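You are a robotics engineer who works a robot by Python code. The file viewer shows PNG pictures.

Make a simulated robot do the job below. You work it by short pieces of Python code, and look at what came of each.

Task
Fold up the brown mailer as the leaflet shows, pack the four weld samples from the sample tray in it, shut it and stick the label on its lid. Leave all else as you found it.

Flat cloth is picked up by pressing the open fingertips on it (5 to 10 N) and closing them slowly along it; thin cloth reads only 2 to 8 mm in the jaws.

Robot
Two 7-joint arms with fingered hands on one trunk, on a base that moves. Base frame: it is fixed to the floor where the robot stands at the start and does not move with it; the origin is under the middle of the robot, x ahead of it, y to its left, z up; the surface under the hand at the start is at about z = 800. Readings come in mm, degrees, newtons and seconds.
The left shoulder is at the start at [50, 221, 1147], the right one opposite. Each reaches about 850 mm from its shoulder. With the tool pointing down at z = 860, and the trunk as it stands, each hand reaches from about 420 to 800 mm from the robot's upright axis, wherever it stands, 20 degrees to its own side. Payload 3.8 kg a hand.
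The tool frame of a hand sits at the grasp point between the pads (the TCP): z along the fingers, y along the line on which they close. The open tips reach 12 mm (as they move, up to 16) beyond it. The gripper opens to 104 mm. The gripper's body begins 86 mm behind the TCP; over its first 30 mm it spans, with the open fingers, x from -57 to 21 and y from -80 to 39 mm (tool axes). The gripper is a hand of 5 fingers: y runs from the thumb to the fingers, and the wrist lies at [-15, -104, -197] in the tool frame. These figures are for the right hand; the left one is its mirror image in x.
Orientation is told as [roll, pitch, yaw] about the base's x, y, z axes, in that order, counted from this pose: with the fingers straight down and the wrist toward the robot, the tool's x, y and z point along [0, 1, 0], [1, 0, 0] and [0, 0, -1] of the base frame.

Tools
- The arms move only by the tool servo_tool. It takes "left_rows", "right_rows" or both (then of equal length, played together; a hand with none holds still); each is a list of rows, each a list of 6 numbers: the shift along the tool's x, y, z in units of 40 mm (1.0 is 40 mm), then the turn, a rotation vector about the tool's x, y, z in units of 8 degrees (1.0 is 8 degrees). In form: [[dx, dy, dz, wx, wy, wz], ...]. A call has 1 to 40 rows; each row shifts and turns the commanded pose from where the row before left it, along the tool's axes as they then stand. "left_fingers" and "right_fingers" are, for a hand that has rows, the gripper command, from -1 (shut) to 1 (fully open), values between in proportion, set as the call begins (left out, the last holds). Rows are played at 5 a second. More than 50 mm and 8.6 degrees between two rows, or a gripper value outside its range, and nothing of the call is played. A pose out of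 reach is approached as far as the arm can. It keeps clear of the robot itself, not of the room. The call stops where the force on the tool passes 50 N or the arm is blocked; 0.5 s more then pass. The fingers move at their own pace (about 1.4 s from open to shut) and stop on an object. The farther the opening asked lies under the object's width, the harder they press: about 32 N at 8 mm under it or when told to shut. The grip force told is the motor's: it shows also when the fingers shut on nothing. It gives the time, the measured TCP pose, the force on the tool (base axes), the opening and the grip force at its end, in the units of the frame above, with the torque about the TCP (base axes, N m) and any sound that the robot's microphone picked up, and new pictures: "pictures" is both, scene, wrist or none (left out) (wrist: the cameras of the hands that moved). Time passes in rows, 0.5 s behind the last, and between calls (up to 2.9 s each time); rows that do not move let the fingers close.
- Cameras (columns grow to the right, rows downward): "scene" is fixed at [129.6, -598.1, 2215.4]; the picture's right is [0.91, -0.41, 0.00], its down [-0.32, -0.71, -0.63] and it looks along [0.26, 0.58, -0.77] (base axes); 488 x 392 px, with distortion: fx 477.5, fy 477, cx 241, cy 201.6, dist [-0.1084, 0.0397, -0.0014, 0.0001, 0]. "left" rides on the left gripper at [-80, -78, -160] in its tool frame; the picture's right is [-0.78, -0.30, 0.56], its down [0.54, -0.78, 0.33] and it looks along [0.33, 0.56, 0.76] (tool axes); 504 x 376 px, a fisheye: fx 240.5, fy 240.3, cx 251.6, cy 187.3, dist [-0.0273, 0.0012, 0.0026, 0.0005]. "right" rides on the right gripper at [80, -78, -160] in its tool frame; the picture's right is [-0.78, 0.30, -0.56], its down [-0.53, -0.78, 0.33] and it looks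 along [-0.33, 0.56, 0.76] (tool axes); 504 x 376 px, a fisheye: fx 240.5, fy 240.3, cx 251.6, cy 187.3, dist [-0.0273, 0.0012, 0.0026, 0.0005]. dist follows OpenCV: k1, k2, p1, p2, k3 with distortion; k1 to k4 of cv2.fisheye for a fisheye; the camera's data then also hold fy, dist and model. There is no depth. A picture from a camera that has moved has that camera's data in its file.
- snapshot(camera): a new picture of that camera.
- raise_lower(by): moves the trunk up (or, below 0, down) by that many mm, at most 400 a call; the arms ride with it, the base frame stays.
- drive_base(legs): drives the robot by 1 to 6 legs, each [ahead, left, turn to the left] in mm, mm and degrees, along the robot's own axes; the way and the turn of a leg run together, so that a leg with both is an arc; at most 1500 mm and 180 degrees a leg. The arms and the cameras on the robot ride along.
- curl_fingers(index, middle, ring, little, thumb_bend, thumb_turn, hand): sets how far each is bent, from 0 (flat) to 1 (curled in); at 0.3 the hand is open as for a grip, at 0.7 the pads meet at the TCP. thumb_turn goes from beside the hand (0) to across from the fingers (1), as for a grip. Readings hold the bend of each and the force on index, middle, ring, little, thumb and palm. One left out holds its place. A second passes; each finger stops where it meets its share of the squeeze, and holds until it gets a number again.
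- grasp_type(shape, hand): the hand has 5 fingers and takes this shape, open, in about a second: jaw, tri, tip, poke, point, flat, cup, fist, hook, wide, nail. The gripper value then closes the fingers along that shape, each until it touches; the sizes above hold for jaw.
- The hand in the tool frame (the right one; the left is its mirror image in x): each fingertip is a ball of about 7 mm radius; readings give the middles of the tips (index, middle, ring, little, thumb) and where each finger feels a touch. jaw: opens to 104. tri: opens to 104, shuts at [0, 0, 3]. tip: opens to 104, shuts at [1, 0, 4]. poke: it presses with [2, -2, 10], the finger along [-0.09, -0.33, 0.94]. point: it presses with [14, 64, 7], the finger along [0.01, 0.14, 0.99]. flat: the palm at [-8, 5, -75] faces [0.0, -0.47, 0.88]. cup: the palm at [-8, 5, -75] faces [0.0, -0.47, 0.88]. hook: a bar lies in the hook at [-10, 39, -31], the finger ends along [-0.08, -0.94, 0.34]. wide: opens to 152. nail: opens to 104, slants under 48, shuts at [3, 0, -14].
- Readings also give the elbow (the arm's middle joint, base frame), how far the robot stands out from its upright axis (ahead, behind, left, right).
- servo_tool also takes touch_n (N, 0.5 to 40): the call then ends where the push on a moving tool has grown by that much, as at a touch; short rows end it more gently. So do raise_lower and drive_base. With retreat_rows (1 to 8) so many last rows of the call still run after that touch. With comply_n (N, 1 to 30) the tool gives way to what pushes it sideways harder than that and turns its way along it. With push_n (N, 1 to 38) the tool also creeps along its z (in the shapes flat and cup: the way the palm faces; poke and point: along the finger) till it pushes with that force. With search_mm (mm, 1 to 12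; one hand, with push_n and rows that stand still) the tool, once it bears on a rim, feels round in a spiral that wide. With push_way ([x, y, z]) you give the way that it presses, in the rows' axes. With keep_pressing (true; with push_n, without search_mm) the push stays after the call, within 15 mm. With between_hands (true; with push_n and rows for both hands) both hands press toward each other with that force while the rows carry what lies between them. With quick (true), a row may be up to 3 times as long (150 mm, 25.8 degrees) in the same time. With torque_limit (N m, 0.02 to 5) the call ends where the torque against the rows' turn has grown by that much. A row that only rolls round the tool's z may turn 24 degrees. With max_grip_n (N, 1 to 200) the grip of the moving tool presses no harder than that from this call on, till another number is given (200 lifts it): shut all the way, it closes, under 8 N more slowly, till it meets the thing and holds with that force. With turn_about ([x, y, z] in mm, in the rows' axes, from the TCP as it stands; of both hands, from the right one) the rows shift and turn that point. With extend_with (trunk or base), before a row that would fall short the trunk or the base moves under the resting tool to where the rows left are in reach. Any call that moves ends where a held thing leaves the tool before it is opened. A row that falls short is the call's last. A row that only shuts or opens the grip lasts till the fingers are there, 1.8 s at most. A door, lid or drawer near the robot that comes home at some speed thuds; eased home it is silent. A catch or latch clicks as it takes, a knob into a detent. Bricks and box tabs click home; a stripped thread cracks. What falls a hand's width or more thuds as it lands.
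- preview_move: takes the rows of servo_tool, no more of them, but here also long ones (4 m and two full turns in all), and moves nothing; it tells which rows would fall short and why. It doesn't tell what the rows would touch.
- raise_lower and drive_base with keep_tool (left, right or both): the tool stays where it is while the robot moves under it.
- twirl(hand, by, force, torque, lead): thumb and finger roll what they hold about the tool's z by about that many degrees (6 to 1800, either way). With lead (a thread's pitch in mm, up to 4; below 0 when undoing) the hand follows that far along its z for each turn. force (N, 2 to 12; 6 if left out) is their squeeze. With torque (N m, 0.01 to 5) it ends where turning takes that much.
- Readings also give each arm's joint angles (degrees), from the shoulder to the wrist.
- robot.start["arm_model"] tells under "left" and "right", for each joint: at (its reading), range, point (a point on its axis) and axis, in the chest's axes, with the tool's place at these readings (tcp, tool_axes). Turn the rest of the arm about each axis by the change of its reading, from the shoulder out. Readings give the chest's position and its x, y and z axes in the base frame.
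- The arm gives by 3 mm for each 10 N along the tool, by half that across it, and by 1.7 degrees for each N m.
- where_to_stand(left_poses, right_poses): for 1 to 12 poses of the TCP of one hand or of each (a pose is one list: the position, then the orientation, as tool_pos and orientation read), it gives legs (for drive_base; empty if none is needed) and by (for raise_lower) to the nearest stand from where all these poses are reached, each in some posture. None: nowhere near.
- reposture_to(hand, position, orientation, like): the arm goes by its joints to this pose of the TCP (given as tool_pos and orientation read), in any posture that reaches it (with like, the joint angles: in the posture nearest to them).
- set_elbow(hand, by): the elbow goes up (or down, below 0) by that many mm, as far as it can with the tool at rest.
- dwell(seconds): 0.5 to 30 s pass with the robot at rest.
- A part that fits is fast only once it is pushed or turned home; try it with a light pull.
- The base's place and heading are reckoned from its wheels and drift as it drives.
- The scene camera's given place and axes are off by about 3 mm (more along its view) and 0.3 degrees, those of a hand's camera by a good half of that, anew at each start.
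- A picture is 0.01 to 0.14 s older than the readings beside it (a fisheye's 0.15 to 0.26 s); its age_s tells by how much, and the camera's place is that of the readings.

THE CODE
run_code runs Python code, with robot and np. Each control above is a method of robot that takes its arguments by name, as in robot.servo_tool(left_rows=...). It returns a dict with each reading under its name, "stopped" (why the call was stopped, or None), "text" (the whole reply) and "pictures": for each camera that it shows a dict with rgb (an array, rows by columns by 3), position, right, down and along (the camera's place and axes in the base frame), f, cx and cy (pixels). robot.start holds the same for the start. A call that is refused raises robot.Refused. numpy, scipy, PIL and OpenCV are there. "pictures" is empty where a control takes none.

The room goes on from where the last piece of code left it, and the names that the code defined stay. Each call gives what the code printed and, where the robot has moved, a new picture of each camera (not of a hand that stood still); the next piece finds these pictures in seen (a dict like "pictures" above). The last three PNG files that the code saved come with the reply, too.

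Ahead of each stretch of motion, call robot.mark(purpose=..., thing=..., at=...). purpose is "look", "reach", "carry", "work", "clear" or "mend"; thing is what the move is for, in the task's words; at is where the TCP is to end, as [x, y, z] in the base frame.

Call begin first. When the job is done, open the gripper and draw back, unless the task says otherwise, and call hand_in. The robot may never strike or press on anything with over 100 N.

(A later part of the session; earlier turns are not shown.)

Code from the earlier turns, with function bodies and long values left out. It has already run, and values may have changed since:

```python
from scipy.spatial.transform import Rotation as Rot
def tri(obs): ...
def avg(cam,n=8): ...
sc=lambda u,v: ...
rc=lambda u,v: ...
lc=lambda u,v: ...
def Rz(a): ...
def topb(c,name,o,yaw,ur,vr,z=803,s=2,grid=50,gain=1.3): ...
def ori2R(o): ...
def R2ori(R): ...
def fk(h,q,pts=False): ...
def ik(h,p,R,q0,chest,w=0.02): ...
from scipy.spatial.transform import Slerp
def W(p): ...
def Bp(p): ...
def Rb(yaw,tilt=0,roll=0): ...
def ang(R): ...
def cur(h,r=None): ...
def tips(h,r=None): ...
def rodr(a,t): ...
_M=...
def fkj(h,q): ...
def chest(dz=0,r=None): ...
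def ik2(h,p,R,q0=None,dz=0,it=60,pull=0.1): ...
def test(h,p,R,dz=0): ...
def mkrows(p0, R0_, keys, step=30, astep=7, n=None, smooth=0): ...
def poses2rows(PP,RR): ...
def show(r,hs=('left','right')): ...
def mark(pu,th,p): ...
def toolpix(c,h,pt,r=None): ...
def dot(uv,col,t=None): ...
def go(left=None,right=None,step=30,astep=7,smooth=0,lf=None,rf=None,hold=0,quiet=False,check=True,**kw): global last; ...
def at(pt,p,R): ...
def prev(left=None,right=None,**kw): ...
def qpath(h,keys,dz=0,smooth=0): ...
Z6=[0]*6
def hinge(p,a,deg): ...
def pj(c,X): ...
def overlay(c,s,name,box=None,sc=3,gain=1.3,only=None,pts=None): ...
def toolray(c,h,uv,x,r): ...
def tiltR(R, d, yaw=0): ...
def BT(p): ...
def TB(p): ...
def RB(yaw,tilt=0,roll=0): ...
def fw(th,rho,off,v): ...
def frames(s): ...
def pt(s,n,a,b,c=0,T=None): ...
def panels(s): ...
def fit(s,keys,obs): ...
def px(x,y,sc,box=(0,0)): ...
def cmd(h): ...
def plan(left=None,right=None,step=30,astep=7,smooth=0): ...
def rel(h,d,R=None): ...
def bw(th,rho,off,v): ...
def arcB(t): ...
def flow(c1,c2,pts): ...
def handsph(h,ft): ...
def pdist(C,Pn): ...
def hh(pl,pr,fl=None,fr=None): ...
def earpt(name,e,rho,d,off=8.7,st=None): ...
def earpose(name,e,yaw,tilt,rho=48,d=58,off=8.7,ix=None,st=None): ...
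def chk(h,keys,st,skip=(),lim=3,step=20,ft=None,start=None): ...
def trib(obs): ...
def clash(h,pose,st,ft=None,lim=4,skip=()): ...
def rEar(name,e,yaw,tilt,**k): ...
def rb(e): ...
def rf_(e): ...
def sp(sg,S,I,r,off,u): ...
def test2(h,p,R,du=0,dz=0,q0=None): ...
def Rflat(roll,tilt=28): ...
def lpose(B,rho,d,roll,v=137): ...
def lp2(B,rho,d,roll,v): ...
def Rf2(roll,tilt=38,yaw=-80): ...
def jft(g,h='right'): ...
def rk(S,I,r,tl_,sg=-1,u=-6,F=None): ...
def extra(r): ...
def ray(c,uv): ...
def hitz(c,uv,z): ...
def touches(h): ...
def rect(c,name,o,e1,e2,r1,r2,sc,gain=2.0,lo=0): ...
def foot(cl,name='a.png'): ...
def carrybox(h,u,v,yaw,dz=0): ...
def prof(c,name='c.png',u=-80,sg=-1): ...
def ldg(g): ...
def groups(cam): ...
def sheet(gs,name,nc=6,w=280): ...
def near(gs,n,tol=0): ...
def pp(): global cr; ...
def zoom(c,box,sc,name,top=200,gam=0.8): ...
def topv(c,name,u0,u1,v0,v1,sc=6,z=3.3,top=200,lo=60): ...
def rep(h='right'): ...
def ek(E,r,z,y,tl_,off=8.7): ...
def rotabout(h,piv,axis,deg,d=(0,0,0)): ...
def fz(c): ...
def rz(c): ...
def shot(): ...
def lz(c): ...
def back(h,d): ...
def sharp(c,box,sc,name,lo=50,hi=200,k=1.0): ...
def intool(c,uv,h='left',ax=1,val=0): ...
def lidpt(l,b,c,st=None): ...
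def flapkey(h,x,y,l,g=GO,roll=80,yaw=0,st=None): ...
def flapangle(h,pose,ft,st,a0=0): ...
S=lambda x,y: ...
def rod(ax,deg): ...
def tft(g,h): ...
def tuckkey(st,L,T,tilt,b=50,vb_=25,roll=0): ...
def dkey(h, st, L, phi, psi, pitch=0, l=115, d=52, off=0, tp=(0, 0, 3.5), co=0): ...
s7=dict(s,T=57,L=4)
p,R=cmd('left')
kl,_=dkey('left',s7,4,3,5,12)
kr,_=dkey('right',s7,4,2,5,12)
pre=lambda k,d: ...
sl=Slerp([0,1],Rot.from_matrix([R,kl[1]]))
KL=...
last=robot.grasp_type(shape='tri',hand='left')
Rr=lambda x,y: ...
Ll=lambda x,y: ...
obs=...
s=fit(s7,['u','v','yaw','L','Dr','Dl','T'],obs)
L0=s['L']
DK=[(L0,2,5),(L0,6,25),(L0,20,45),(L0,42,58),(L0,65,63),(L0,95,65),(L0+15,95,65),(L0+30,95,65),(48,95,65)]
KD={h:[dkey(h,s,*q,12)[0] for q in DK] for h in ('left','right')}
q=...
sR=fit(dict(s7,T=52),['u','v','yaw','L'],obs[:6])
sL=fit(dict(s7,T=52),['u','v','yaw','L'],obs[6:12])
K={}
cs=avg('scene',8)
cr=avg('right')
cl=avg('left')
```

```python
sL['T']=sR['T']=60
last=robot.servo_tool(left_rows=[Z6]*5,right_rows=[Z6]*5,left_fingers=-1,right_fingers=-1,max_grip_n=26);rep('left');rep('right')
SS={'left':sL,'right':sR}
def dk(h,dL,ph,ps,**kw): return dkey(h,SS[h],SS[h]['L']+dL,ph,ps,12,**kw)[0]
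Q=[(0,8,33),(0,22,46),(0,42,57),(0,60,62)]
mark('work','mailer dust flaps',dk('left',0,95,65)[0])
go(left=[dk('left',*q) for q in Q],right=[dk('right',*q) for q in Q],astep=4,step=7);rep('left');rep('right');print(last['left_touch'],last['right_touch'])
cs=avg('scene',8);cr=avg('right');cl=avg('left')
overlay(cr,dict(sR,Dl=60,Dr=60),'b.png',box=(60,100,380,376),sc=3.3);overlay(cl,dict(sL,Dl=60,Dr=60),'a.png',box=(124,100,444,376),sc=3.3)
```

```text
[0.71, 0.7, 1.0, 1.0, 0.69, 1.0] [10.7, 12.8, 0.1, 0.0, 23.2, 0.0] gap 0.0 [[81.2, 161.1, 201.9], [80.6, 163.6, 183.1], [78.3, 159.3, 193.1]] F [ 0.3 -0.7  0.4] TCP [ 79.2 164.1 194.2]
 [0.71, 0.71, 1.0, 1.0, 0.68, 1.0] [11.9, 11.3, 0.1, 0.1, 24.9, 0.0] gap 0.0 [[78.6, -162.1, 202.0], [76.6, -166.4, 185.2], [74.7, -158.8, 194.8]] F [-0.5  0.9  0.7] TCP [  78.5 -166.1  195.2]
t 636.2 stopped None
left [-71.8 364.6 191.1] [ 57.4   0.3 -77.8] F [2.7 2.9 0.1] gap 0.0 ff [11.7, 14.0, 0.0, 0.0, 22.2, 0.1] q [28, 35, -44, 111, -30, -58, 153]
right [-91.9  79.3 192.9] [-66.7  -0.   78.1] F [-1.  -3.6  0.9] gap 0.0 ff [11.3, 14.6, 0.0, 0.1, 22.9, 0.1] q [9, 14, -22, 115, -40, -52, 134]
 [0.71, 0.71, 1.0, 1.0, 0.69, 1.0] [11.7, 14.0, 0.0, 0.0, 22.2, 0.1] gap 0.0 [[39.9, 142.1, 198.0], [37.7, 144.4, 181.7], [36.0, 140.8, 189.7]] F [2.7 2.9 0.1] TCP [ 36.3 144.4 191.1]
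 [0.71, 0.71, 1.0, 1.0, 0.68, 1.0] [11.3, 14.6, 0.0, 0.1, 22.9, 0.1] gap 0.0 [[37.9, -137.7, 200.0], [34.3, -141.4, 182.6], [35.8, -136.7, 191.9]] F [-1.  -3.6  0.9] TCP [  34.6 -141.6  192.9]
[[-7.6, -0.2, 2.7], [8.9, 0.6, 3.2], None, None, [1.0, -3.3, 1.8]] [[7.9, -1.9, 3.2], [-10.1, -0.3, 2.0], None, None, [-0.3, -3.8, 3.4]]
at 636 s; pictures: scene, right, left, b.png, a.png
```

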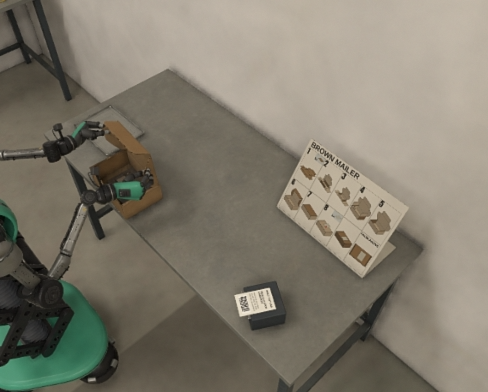

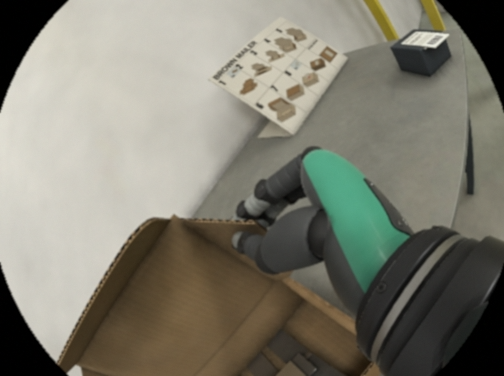

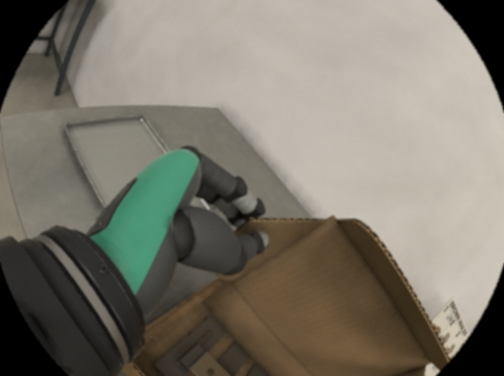

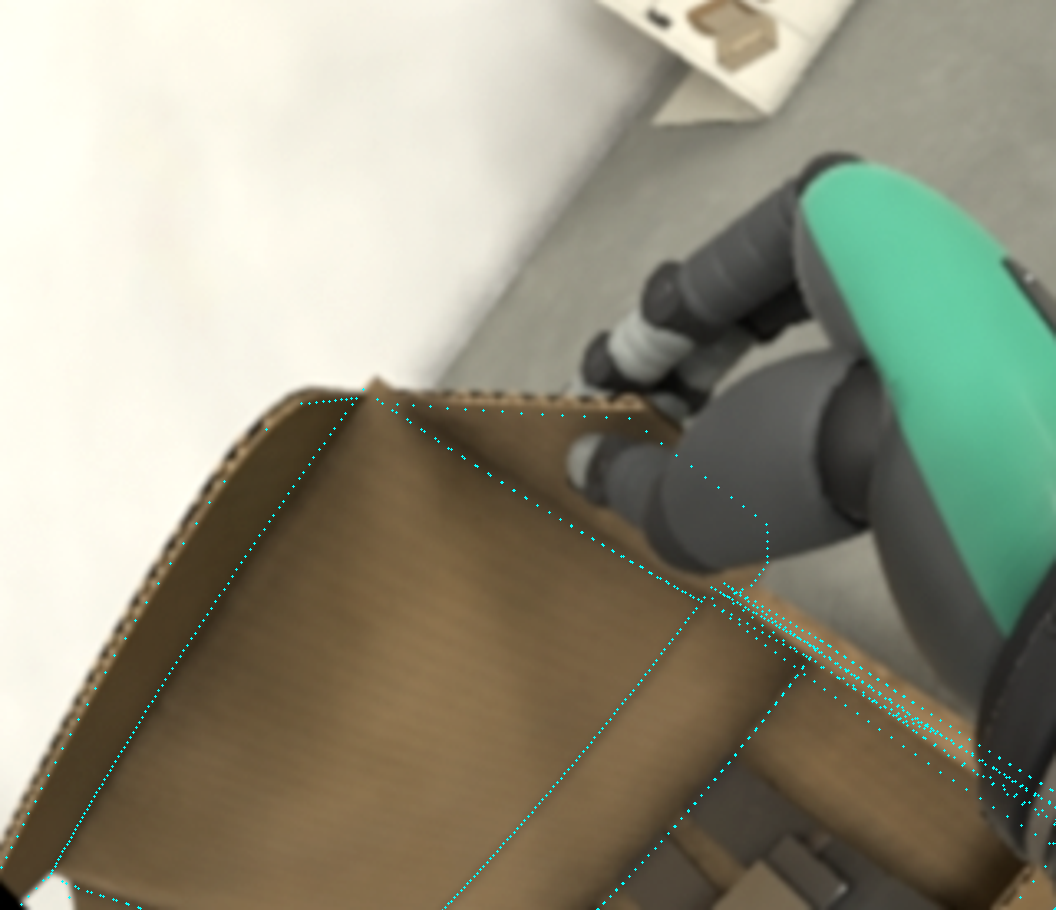

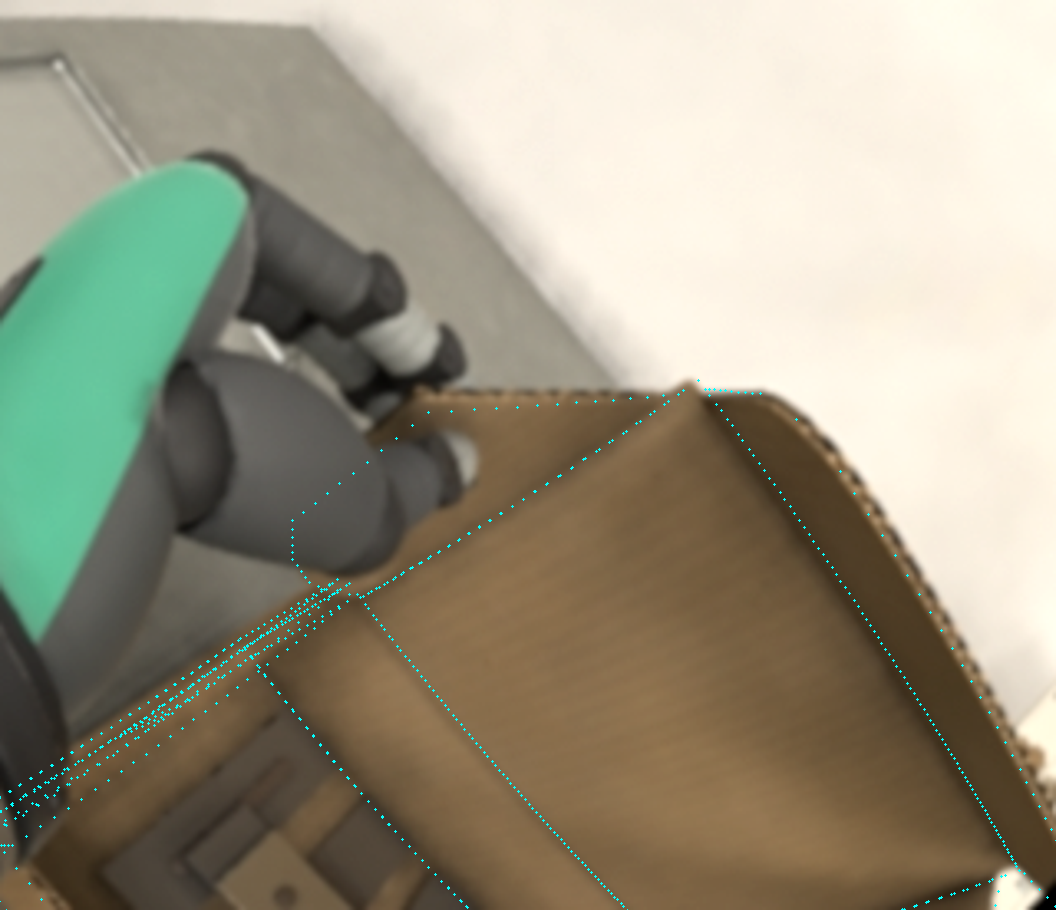

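```python
Q=[(0,80,67),(0,101,70)];Q2=[(15,101,70),(30,101,70),(42,101,70)]
print(hh(dk('left',0,101,70),dk('right',0,101,70),fl=tft(-.95,'left'),fr=tft(-.95,'right')))
prev(left=[dk('left',*q) for q in Q+Q2],right=[dk('right',*q) for q in Q+Q2],step=12)
go(left=[dk('left',*q) for q in Q],right=[dk('right',*q) for q in Q],astep=4,step=7,max_grip_n=12);rep('left');rep('right');print(last['left_touch'],last['right_touch'])
cs=avg('scene',8);cr=avg('right');cl=avg('left')
overlay(cr,dict(sR,Dl=95,Dr=95),'b.png',box=(60,100,380,376),sc=3.3);overlay(cl,dict(sL,Dl=95,Dr=95),'a.png',box=(124,100,444,376),sc=3.3);overlay(cs,dict(sL,Dl=95,Dr=95),'c.png',box=(70,90,200,230),sc=7)
```

```text
('wrist', 'wrist', 63)
11 rows: every row is in reach
t 637.9 stopped None
left [-83.5 333.5 191.1] [ 65.5   0.1 -77.7] F [1.2 9.9 0. ] gap 0.0 ff [8.3, 16.4, 0.1, 0.0, 14.6, 0.0] q [28, 25, -47, 109, -39, -70, 153]
right [-99.1 111.2 193.4] [-74.7   0.7  78.2] F [ -0.2 -12.5   1. ] gap 0.8 ff [15.6, 12.8, 0.0, 0.0, 15.4, 0.0] q [14, 11, -32, 111, -52, -66, 143]
 [0.7, 0.7, 1.0, 1.0, 0.69, 1.0] [8.3, 16.4, 0.1, 0.0, 14.6, 0.0] gap 0.0 [[34.6, 112.0, 198.9], [36.8, 112.4, 186.4], [14.7, 107.2, 193.7]] F [1.2 9.9 0. ] TCP [ 26.6 112.6 191.1]
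 [0.66, 0.71, 1.0, 1.0, 0.68, 1.0] [15.6, 12.8, 0.0, 0.0, 15.4, 0.0] gap 0.8 [[35.2, -111.0, 202.6], [30.1, -109.6, 174.3], [11.2, -103.7, 195.7]] F [ -0.2 -12.5   1. ] TCP [  25.4 -110.2  193.4]
[[-9.3, 2.3, 5.9], [2.6, 3.4, 10.4], None, None, [-0.6, -9.3, -9.5]] [[10.8, 4.1, 6.9], [-17.8, 0.8, 8.4], None, None, [0.1, -10.7, -11.6]]
at 638 s; pictures: scene, right, left, b.png, a.png, c.png
```

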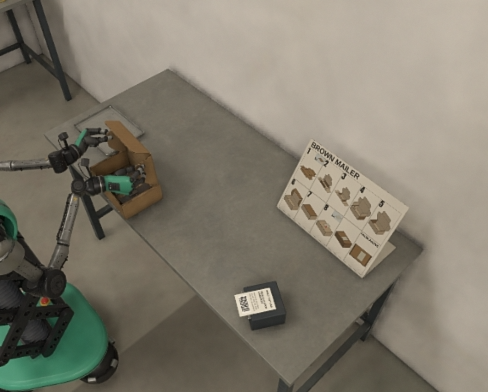

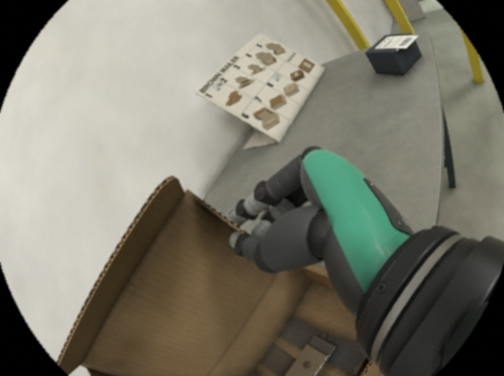

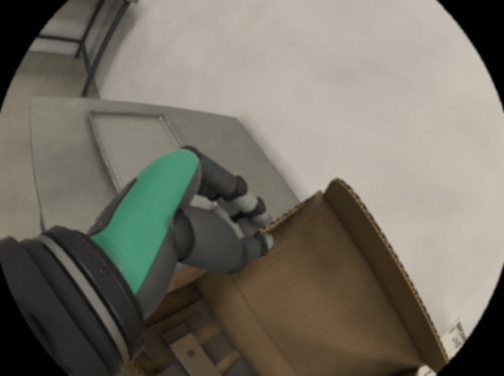

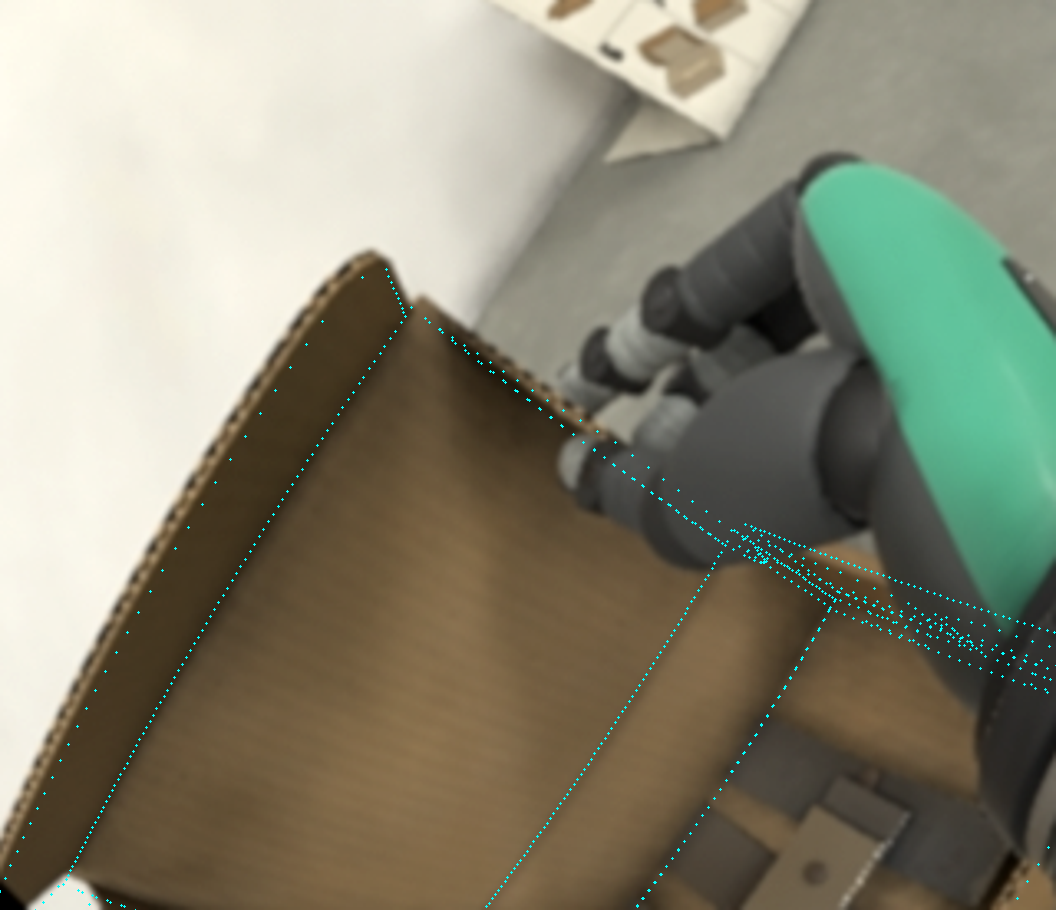

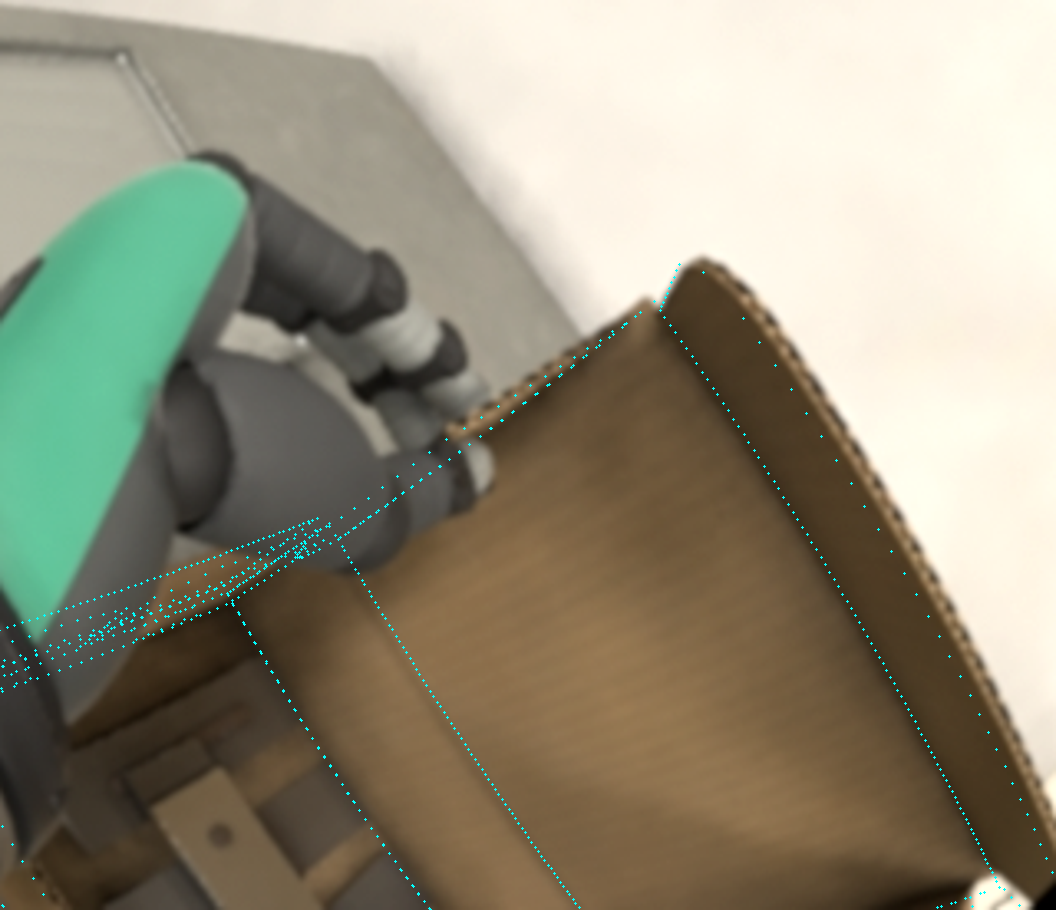

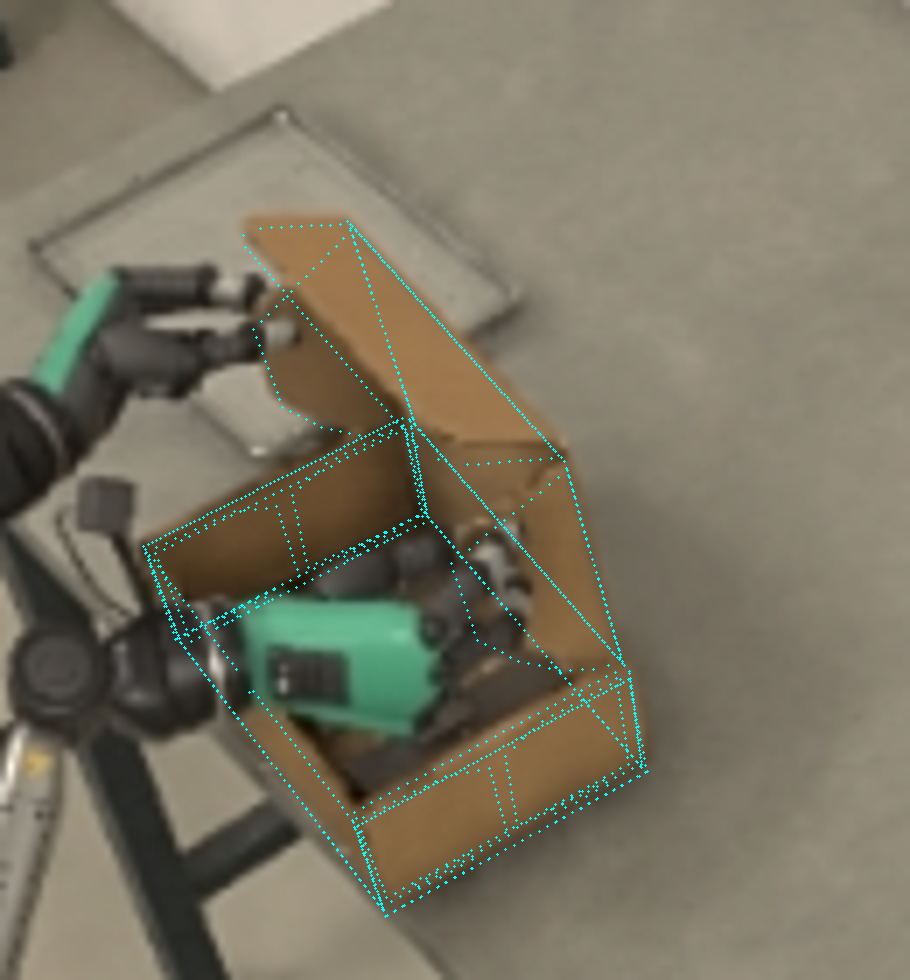

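```python
last=robot.servo_tool(left_rows=[Z6]*2,right_rows=[Z6]*2,left_fingers=-0.885,right_fingers=-0.885);rep('left');rep('right')
mark('work','mailer lid',dk('left',42,101,70)[0])
Q=[(8,102,70),(16,102,70),(24,102,70)]
go(left=[dk('left',*q) for q in Q],right=[dk('right',*q) for q in Q],astep=4,step=8);rep('left');rep('right');print(last['left_touch'],last['right_touch'])
cs=avg('scene',8);cr=avg('right');cl=avg('left')
f=lambda ss:dict(ss,Dl=95,Dr=95,L=ss['L']+24,T=58)
overlay(cr,f(sR),'b.png',box=(60,100,380,376),sc=3.3);overlay(cl,f(sL),'a.png',box=(124,100,444,376),sc=3.3);overlay(cs,f(sL),'c.png',box=(70,90,200,230),sc=7)
```

```text
[0.67, 0.68, 1.0, 1.0, 0.66, 1.0] [2.1, 0.3, 0.0, 0.1, 0.1, 0.1] gap 6.8 [[35.5, 107.3, 199.1]] F [ 0.3  4.4 -0.1] TCP [ 26.2 106.3 192.3]
 [0.64, 0.69, 1.0, 1.0, 0.68, 1.0] [2.2, 0.6, 0.0, 0.0, 0.5, 0.1] gap 7.5 [[38.7, -107.1, 201.3], [35.1, -105.5, 179.1], [13.2, -95.9, 194.5]] F [-0.2 -5.2 -0.3] TCP [  26.7 -102.1  191.6]
t 641.3 stopped None
left [-124.6  328.5  158.8] [ 64.7   0.1 -78. ] F [0.  2.5 1.6] gap 4.5 ff [3.0, 0.0, 0.0, 0.0, 0.8, 0.0] q [21, 27, -49, 113, -45, -70, 157]
right [-138.5  120.   161.6] [-73.9   0.3  78.1] F [-0.1 -3.7  2.6] gap 8.7 ff [4.2, 3.2, 0.1, 0.0, 4.4, 0.0] q [7, 14, -35, 114, -58, -65, 148]
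 [0.69, 0.68, 1.0, 1.0, 0.68, 1.0] [3.0, 0.0, 0.0, 0.0, 0.8, 0.0] gap 4.5 [[-5.1, 105.7, 167.2], [-24.1, 98.5, 160.7]] F [0.  2.5 1.6] TCP [-14.1 105.  158.8]
 [0.66, 0.7, 1.0, 1.0, 0.67, 1.0] [4.2, 3.2, 0.1, 0.0, 4.4, 0.0] gap 8.7 [[-3.0, -108.5, 170.0], [-4.6, -106.9, 155.6], [-22.2, -102.1, 163.9]] F [-0.1 -3.7  2.6] TCP [ -14.5 -103.9  161.6]
[[-9.9, 4.0, 6.1], None, None, None, [-0.4, -9.7, -7.2]] [[10.1, 8.3, 7.4], [-4.2, 6.2, 9.4], None, None, [0.9, -4.3, -6.9]]
at 641 s; pictures: scene, right, left, b.png, a.png, c.png
```

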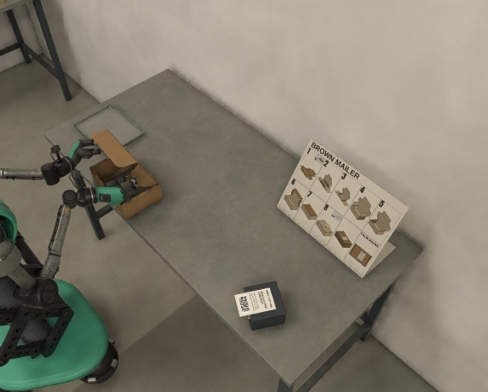

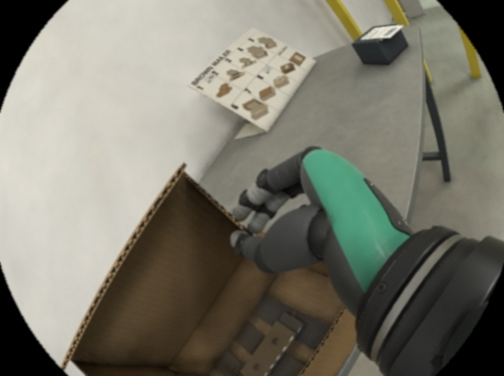

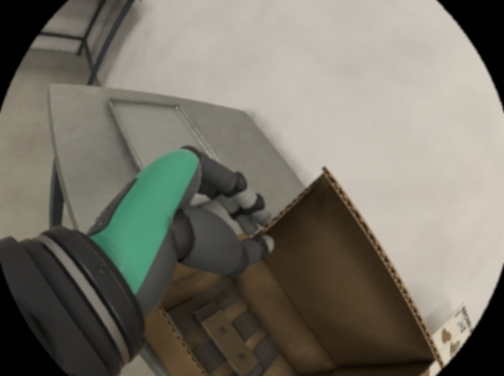

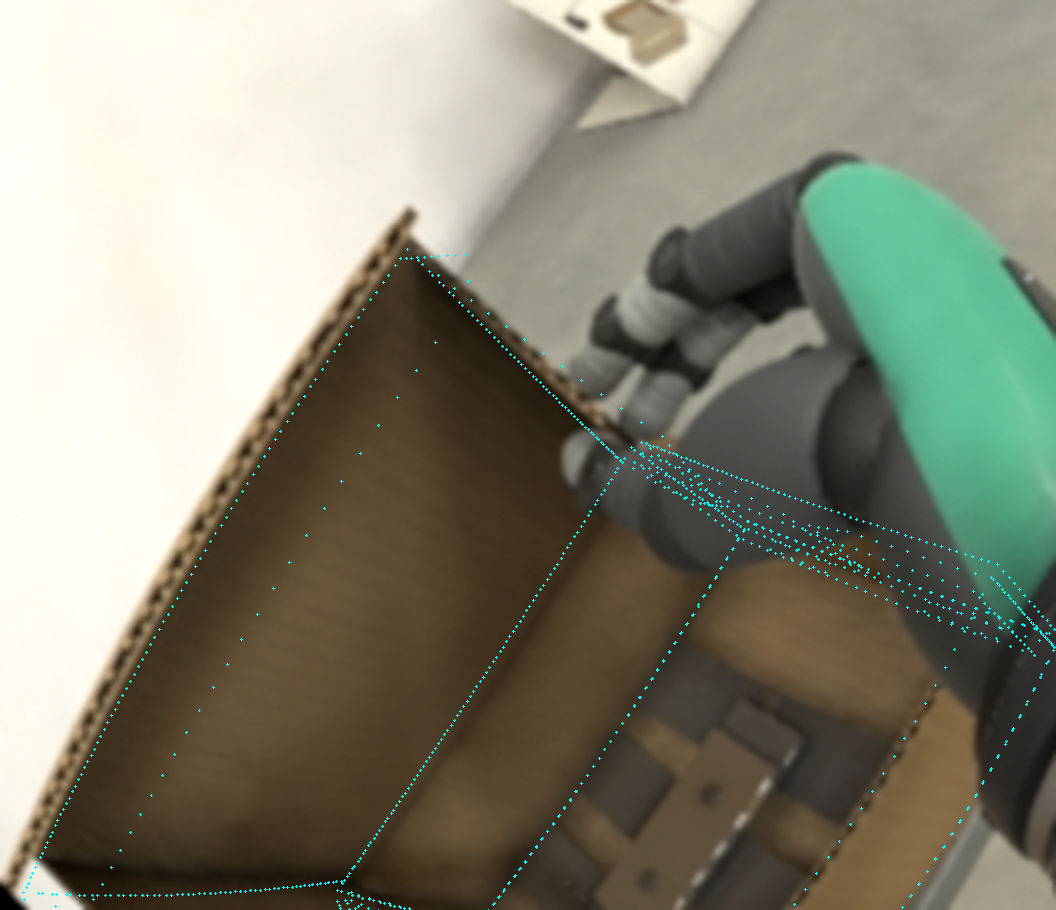

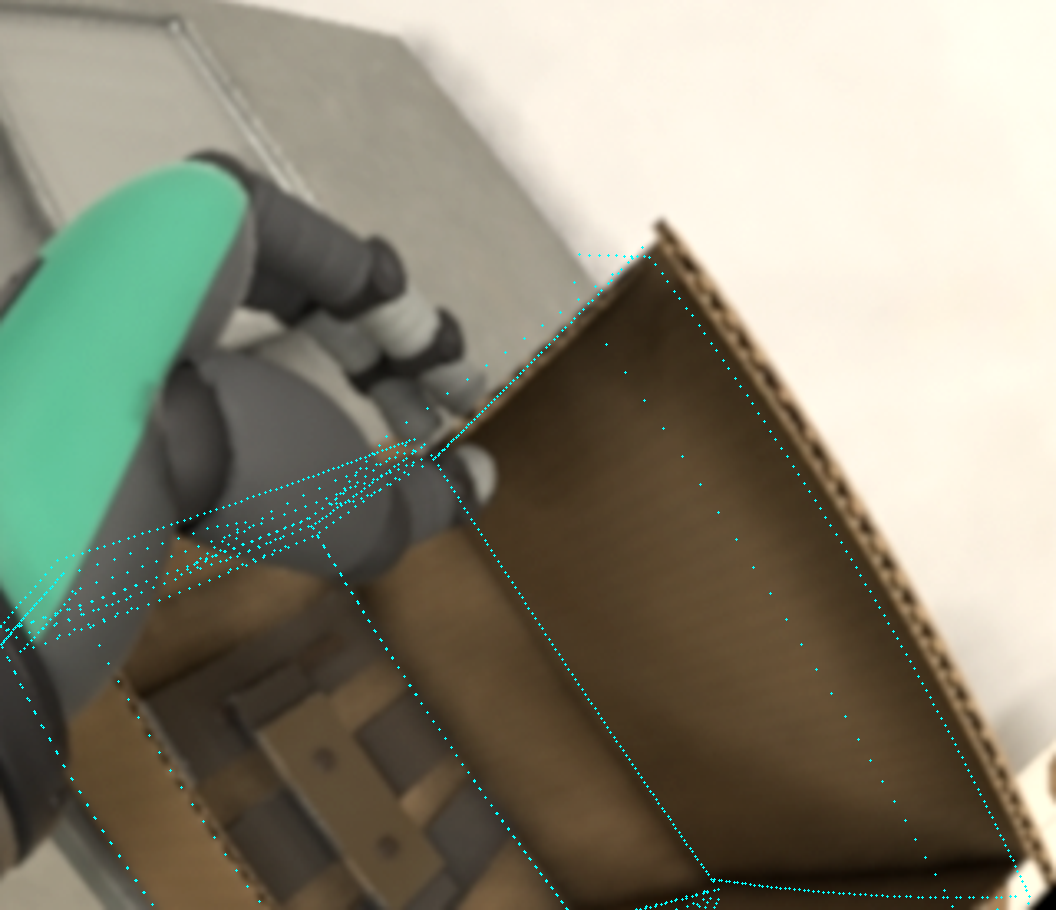

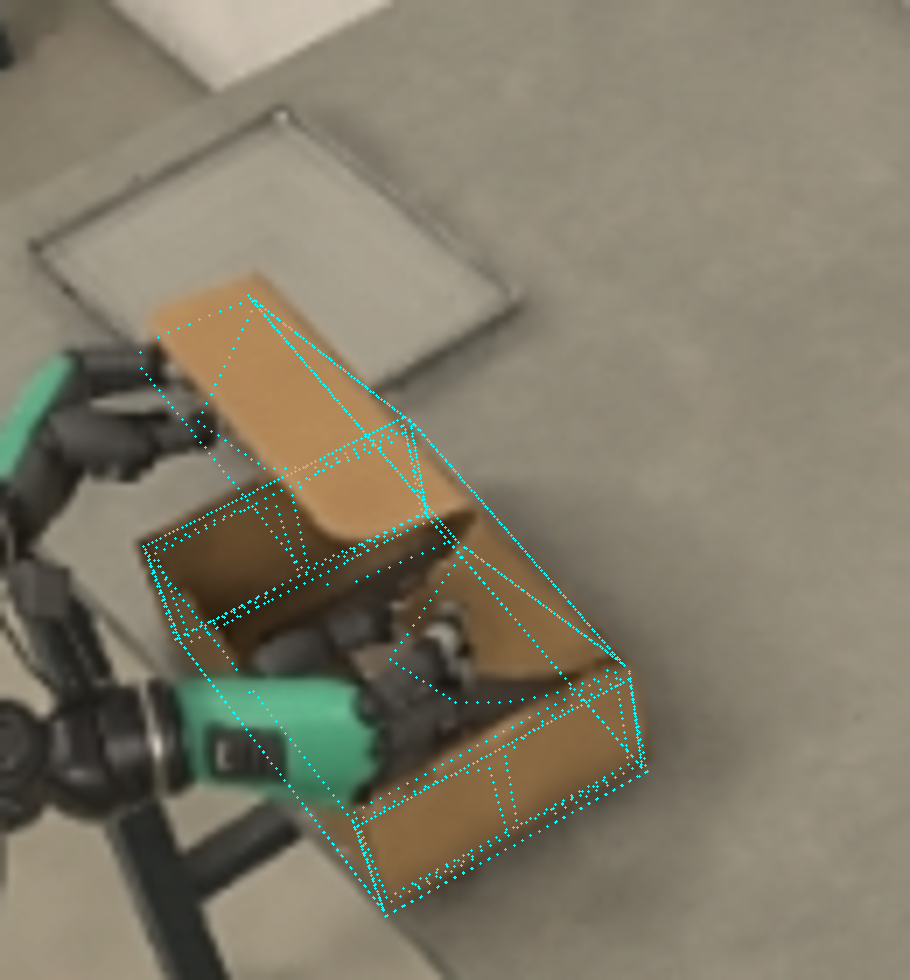

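```python
cs=avg('scene',16)
S=lambda x,y:px(x,y,7,(70,90));Rr=lambda x,y:px(x,y,3.3,(60,100));Ll=lambda x,y:px(x,y,3.3,(124,100))
obs=[(cs,S(255,271),('L',318,112,0)),(cs,S(470,503),('L',318,-112,0)),(cs,S(135,543),('base',-82,126.5,79)),(cs,S(385,912),('base',-82,-126.5,-1.5)),(cs,S(648,766),('base',82,-126.5,-1.5)),(cs,S(625,662),('base',85,-122,79)),(cs,S(145,318),('T',385,108,0)),(cs,S(325,535),('T',385,-106,0))]
t=fit(dict(sL,L=25,T=58,Dl=98,Dr=98),['u','v','yaw','L','T'],obs)
for h in ('left','right'):
    T=np.linalg.inv(frames(t)['L']);print(h,[(T@np.r_[q,1])[:3].round(0).tolist() for q in tips(h)[[0,1,4]]])
zoom(cs,(75,115,175,225),9,'c.png',top=220)
zoom(cr,(150,150,330,330),5,'b.png',top=170);zoom(cl,(170,150,350,330),5,'a.png',top=170)
```

```text
{'u': -118.0, 'v': 231.7, 'yaw': -4.6, 'L': 25.9, 'T': 53.9} res [0.1, 0.5, -0.3, 1.2, -0.4, -0.8, -0.3, -0.3, -0.9, -0.4, -0.3, -0.4, -0.4, -1.2, 2.2, 1.2]
left [[275.0, 101.0, 50.0], [261.0, 104.0, 59.0], [271.0, 83.0, 62.0]]
right [[276.0, -122.0, 45.0], [263.0, -121.0, 57.0], [274.0, -105.0, 57.0]]
at 641 s; pictures: c.png, b.png, a.png
```

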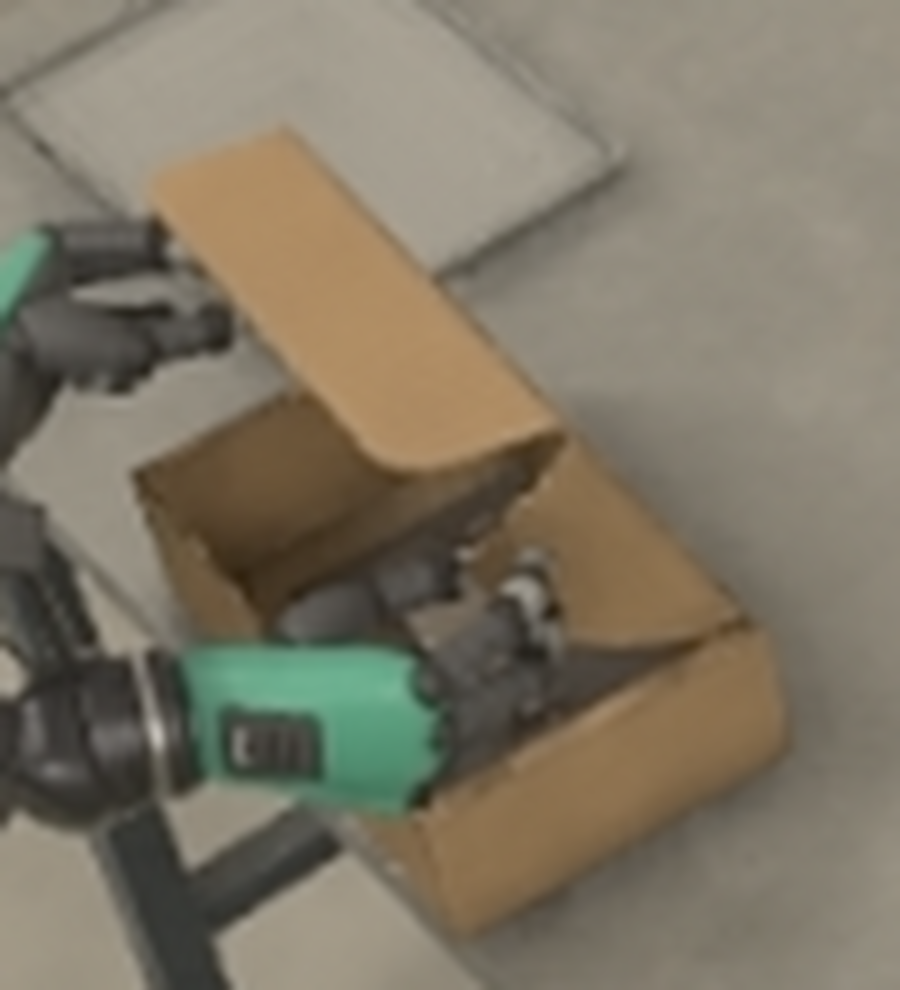

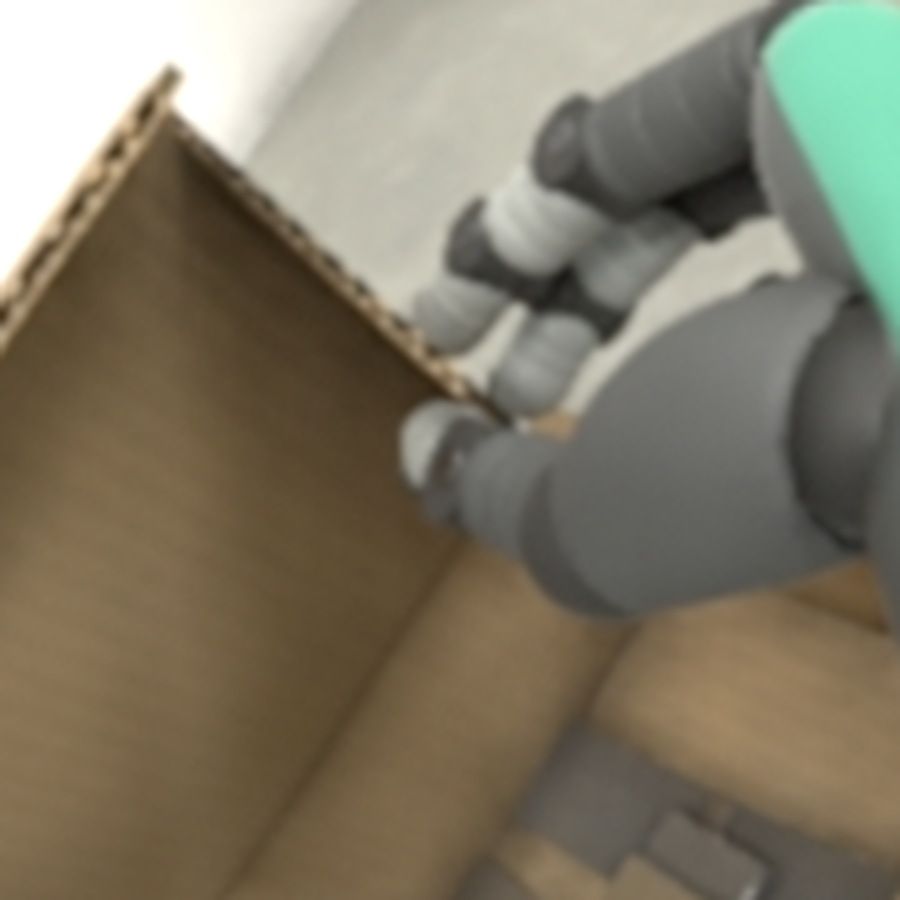

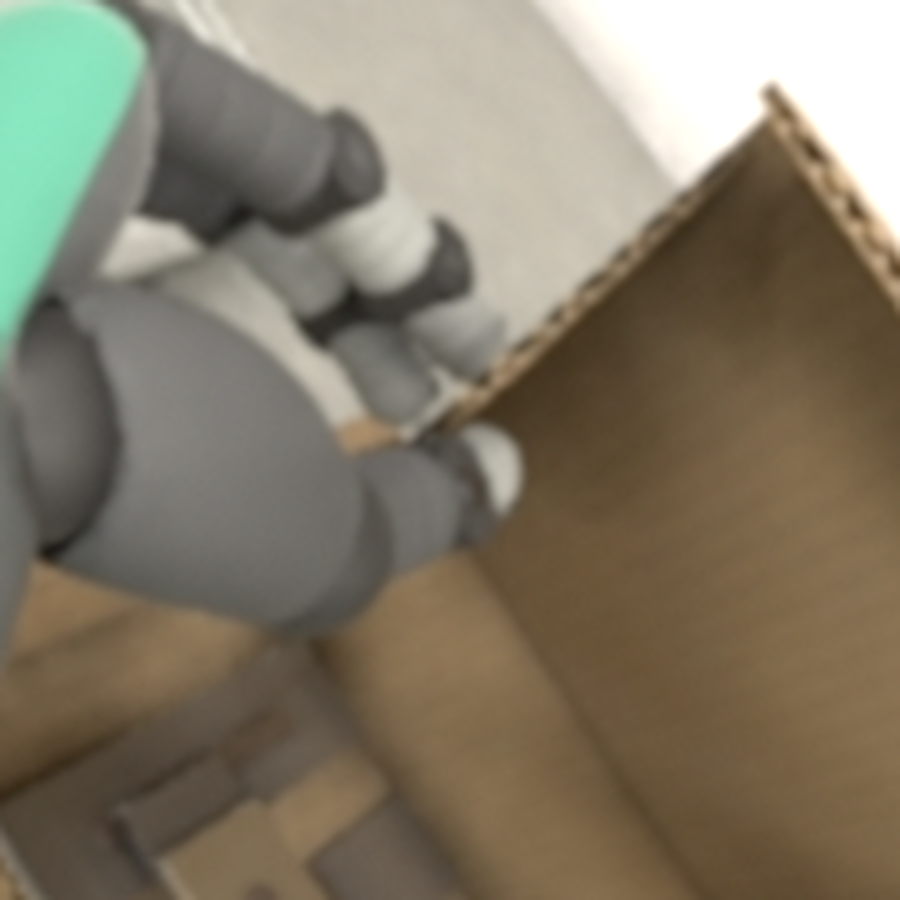

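```python
Q=[(24,100,72),(32,99,73),(40,99,73),(45,99,73)]
for h in ('left','right'):
    k=dk(h,*Q[-1]);print(np.round(k[0]),clash(h,k,dict(SS[h],L=49,T=56,Dl=95,Dr=95),lim=8,skip=('Dl','Dr')))
prev(left=[dk('left',*q) for q in Q],right=[dk('right',*q) for q in Q],step=8)
last=robot.servo_tool(left_rows=[Z6]*3,right_rows=[Z6]*3,left_fingers=-1,right_fingers=-1,max_grip_n=9);rep('left');rep('right')
go(left=[dk('left',*q) for q in Q],right=[dk('right',*q) for q in Q],astep=4,step=7);rep('left');rep('right');print(last['left_touch'],last['right_touch'])
cs=avg('scene',12);cr=avg('right');cl=avg('left')
f=lambda ss:dict(ss,Dl=95,Dr=95,L=47,T=55)
overlay(cr,f(sR),'b.png',box=(60,100,380,376),sc=3.3);overlay(cl,f(sL),'a.png',box=(124,100,444,376),sc=3.3);overlay(cs,f(t),'c.png',box=(70,115,175,225),sc=9)
```

```text
[-146.  333.  118.] ['F/l1 -2', 'EFl/l1 -0', 'Sl/l1 0', 'stl/l1 1', 'Il/l1 2']
[-159.  121.  119.] ['F/l1 -2', 'EFr/l1 -0', 'Sr/l1 -2', 'str/l1 -1', 'Ir/l1 2']
7 rows: every row is in reach
 [0.69, 0.7, 1.0, 1.0, 0.68, 1.0] [5.9, 5.6, 0.0, 0.1, 7.5, 0.0] gap 4.6 [[-5.6, 107.1, 168.5], [-2.9, 107.1, 153.4], [-22.7, 102.1, 162.6]] F [-0.7  3.4  0.9] TCP [-14.6 106.3 160.8]
 [0.65, 0.69, 1.0, 1.0, 0.68, 1.0] [4.5, 5.1, 0.0, 0.0, 5.9, 0.0] gap 5.6 [[-3.9, -108.9, 171.6], [-4.4, -107.7, 154.9], [-24.3, -102.1, 165.3]] F [ 0.3 -3.9  2.2] TCP [ -14.9 -104.2  161.6]
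t 644.5 stopped None
left [-146.4  333.2  121.2] [ 67.2  -0.3 -78.5] F [-1.4  2.2  4.4] gap 3.8 ff [6.6, 3.1, 0.0, 0.0, 6.9, 0.0] q [17, 27, -52, 110, -52, -71, 164]
right [-161.   120.8  122.1] [-76.6  -0.1  78.1] F [-2.3 -2.8  2.5] gap 6.5 ff [5.1, 2.5, 0.0, 0.0, 5.1, 0.0] q [3, 13, -37, 111, -65, -66, 156]
 [0.7, 0.7, 1.0, 1.0, 0.68, 1.0] [6.6, 3.1, 0.0, 0.0, 6.9, 0.0] gap 3.8 [[-28.5, 109.4, 128.6], [-28.6, 107.7, 113.7], [-41.5, 104.4, 121.9]] F [-1.4  2.2  4.4] TCP [-36.2 108.3 121.2]
 [0.67, 0.7, 1.0, 1.0, 0.68, 1.0] [5.1, 2.5, 0.0, 0.0, 5.1, 0.0] gap 6.5 [[-27.4, -108.2, 132.2], [-27.8, -106.3, 115.8], [-38.6, -102.3, 124.6]] F [-2.3 -2.8  2.5] TCP [ -37.  -104.6  122.1]
[[-8.6, 3.5, 5.3], [5.9, 1.9, 8.7], None, None, [0.1, -5.4, -3.8]] [[11.6, 6.2, 5.9], [-4.5, 4.3, 9.4], None, None, [2.3, -2.7, -1.4]]
at 644 s; pictures: scene, right, left, b.png, a.png, c.png
```

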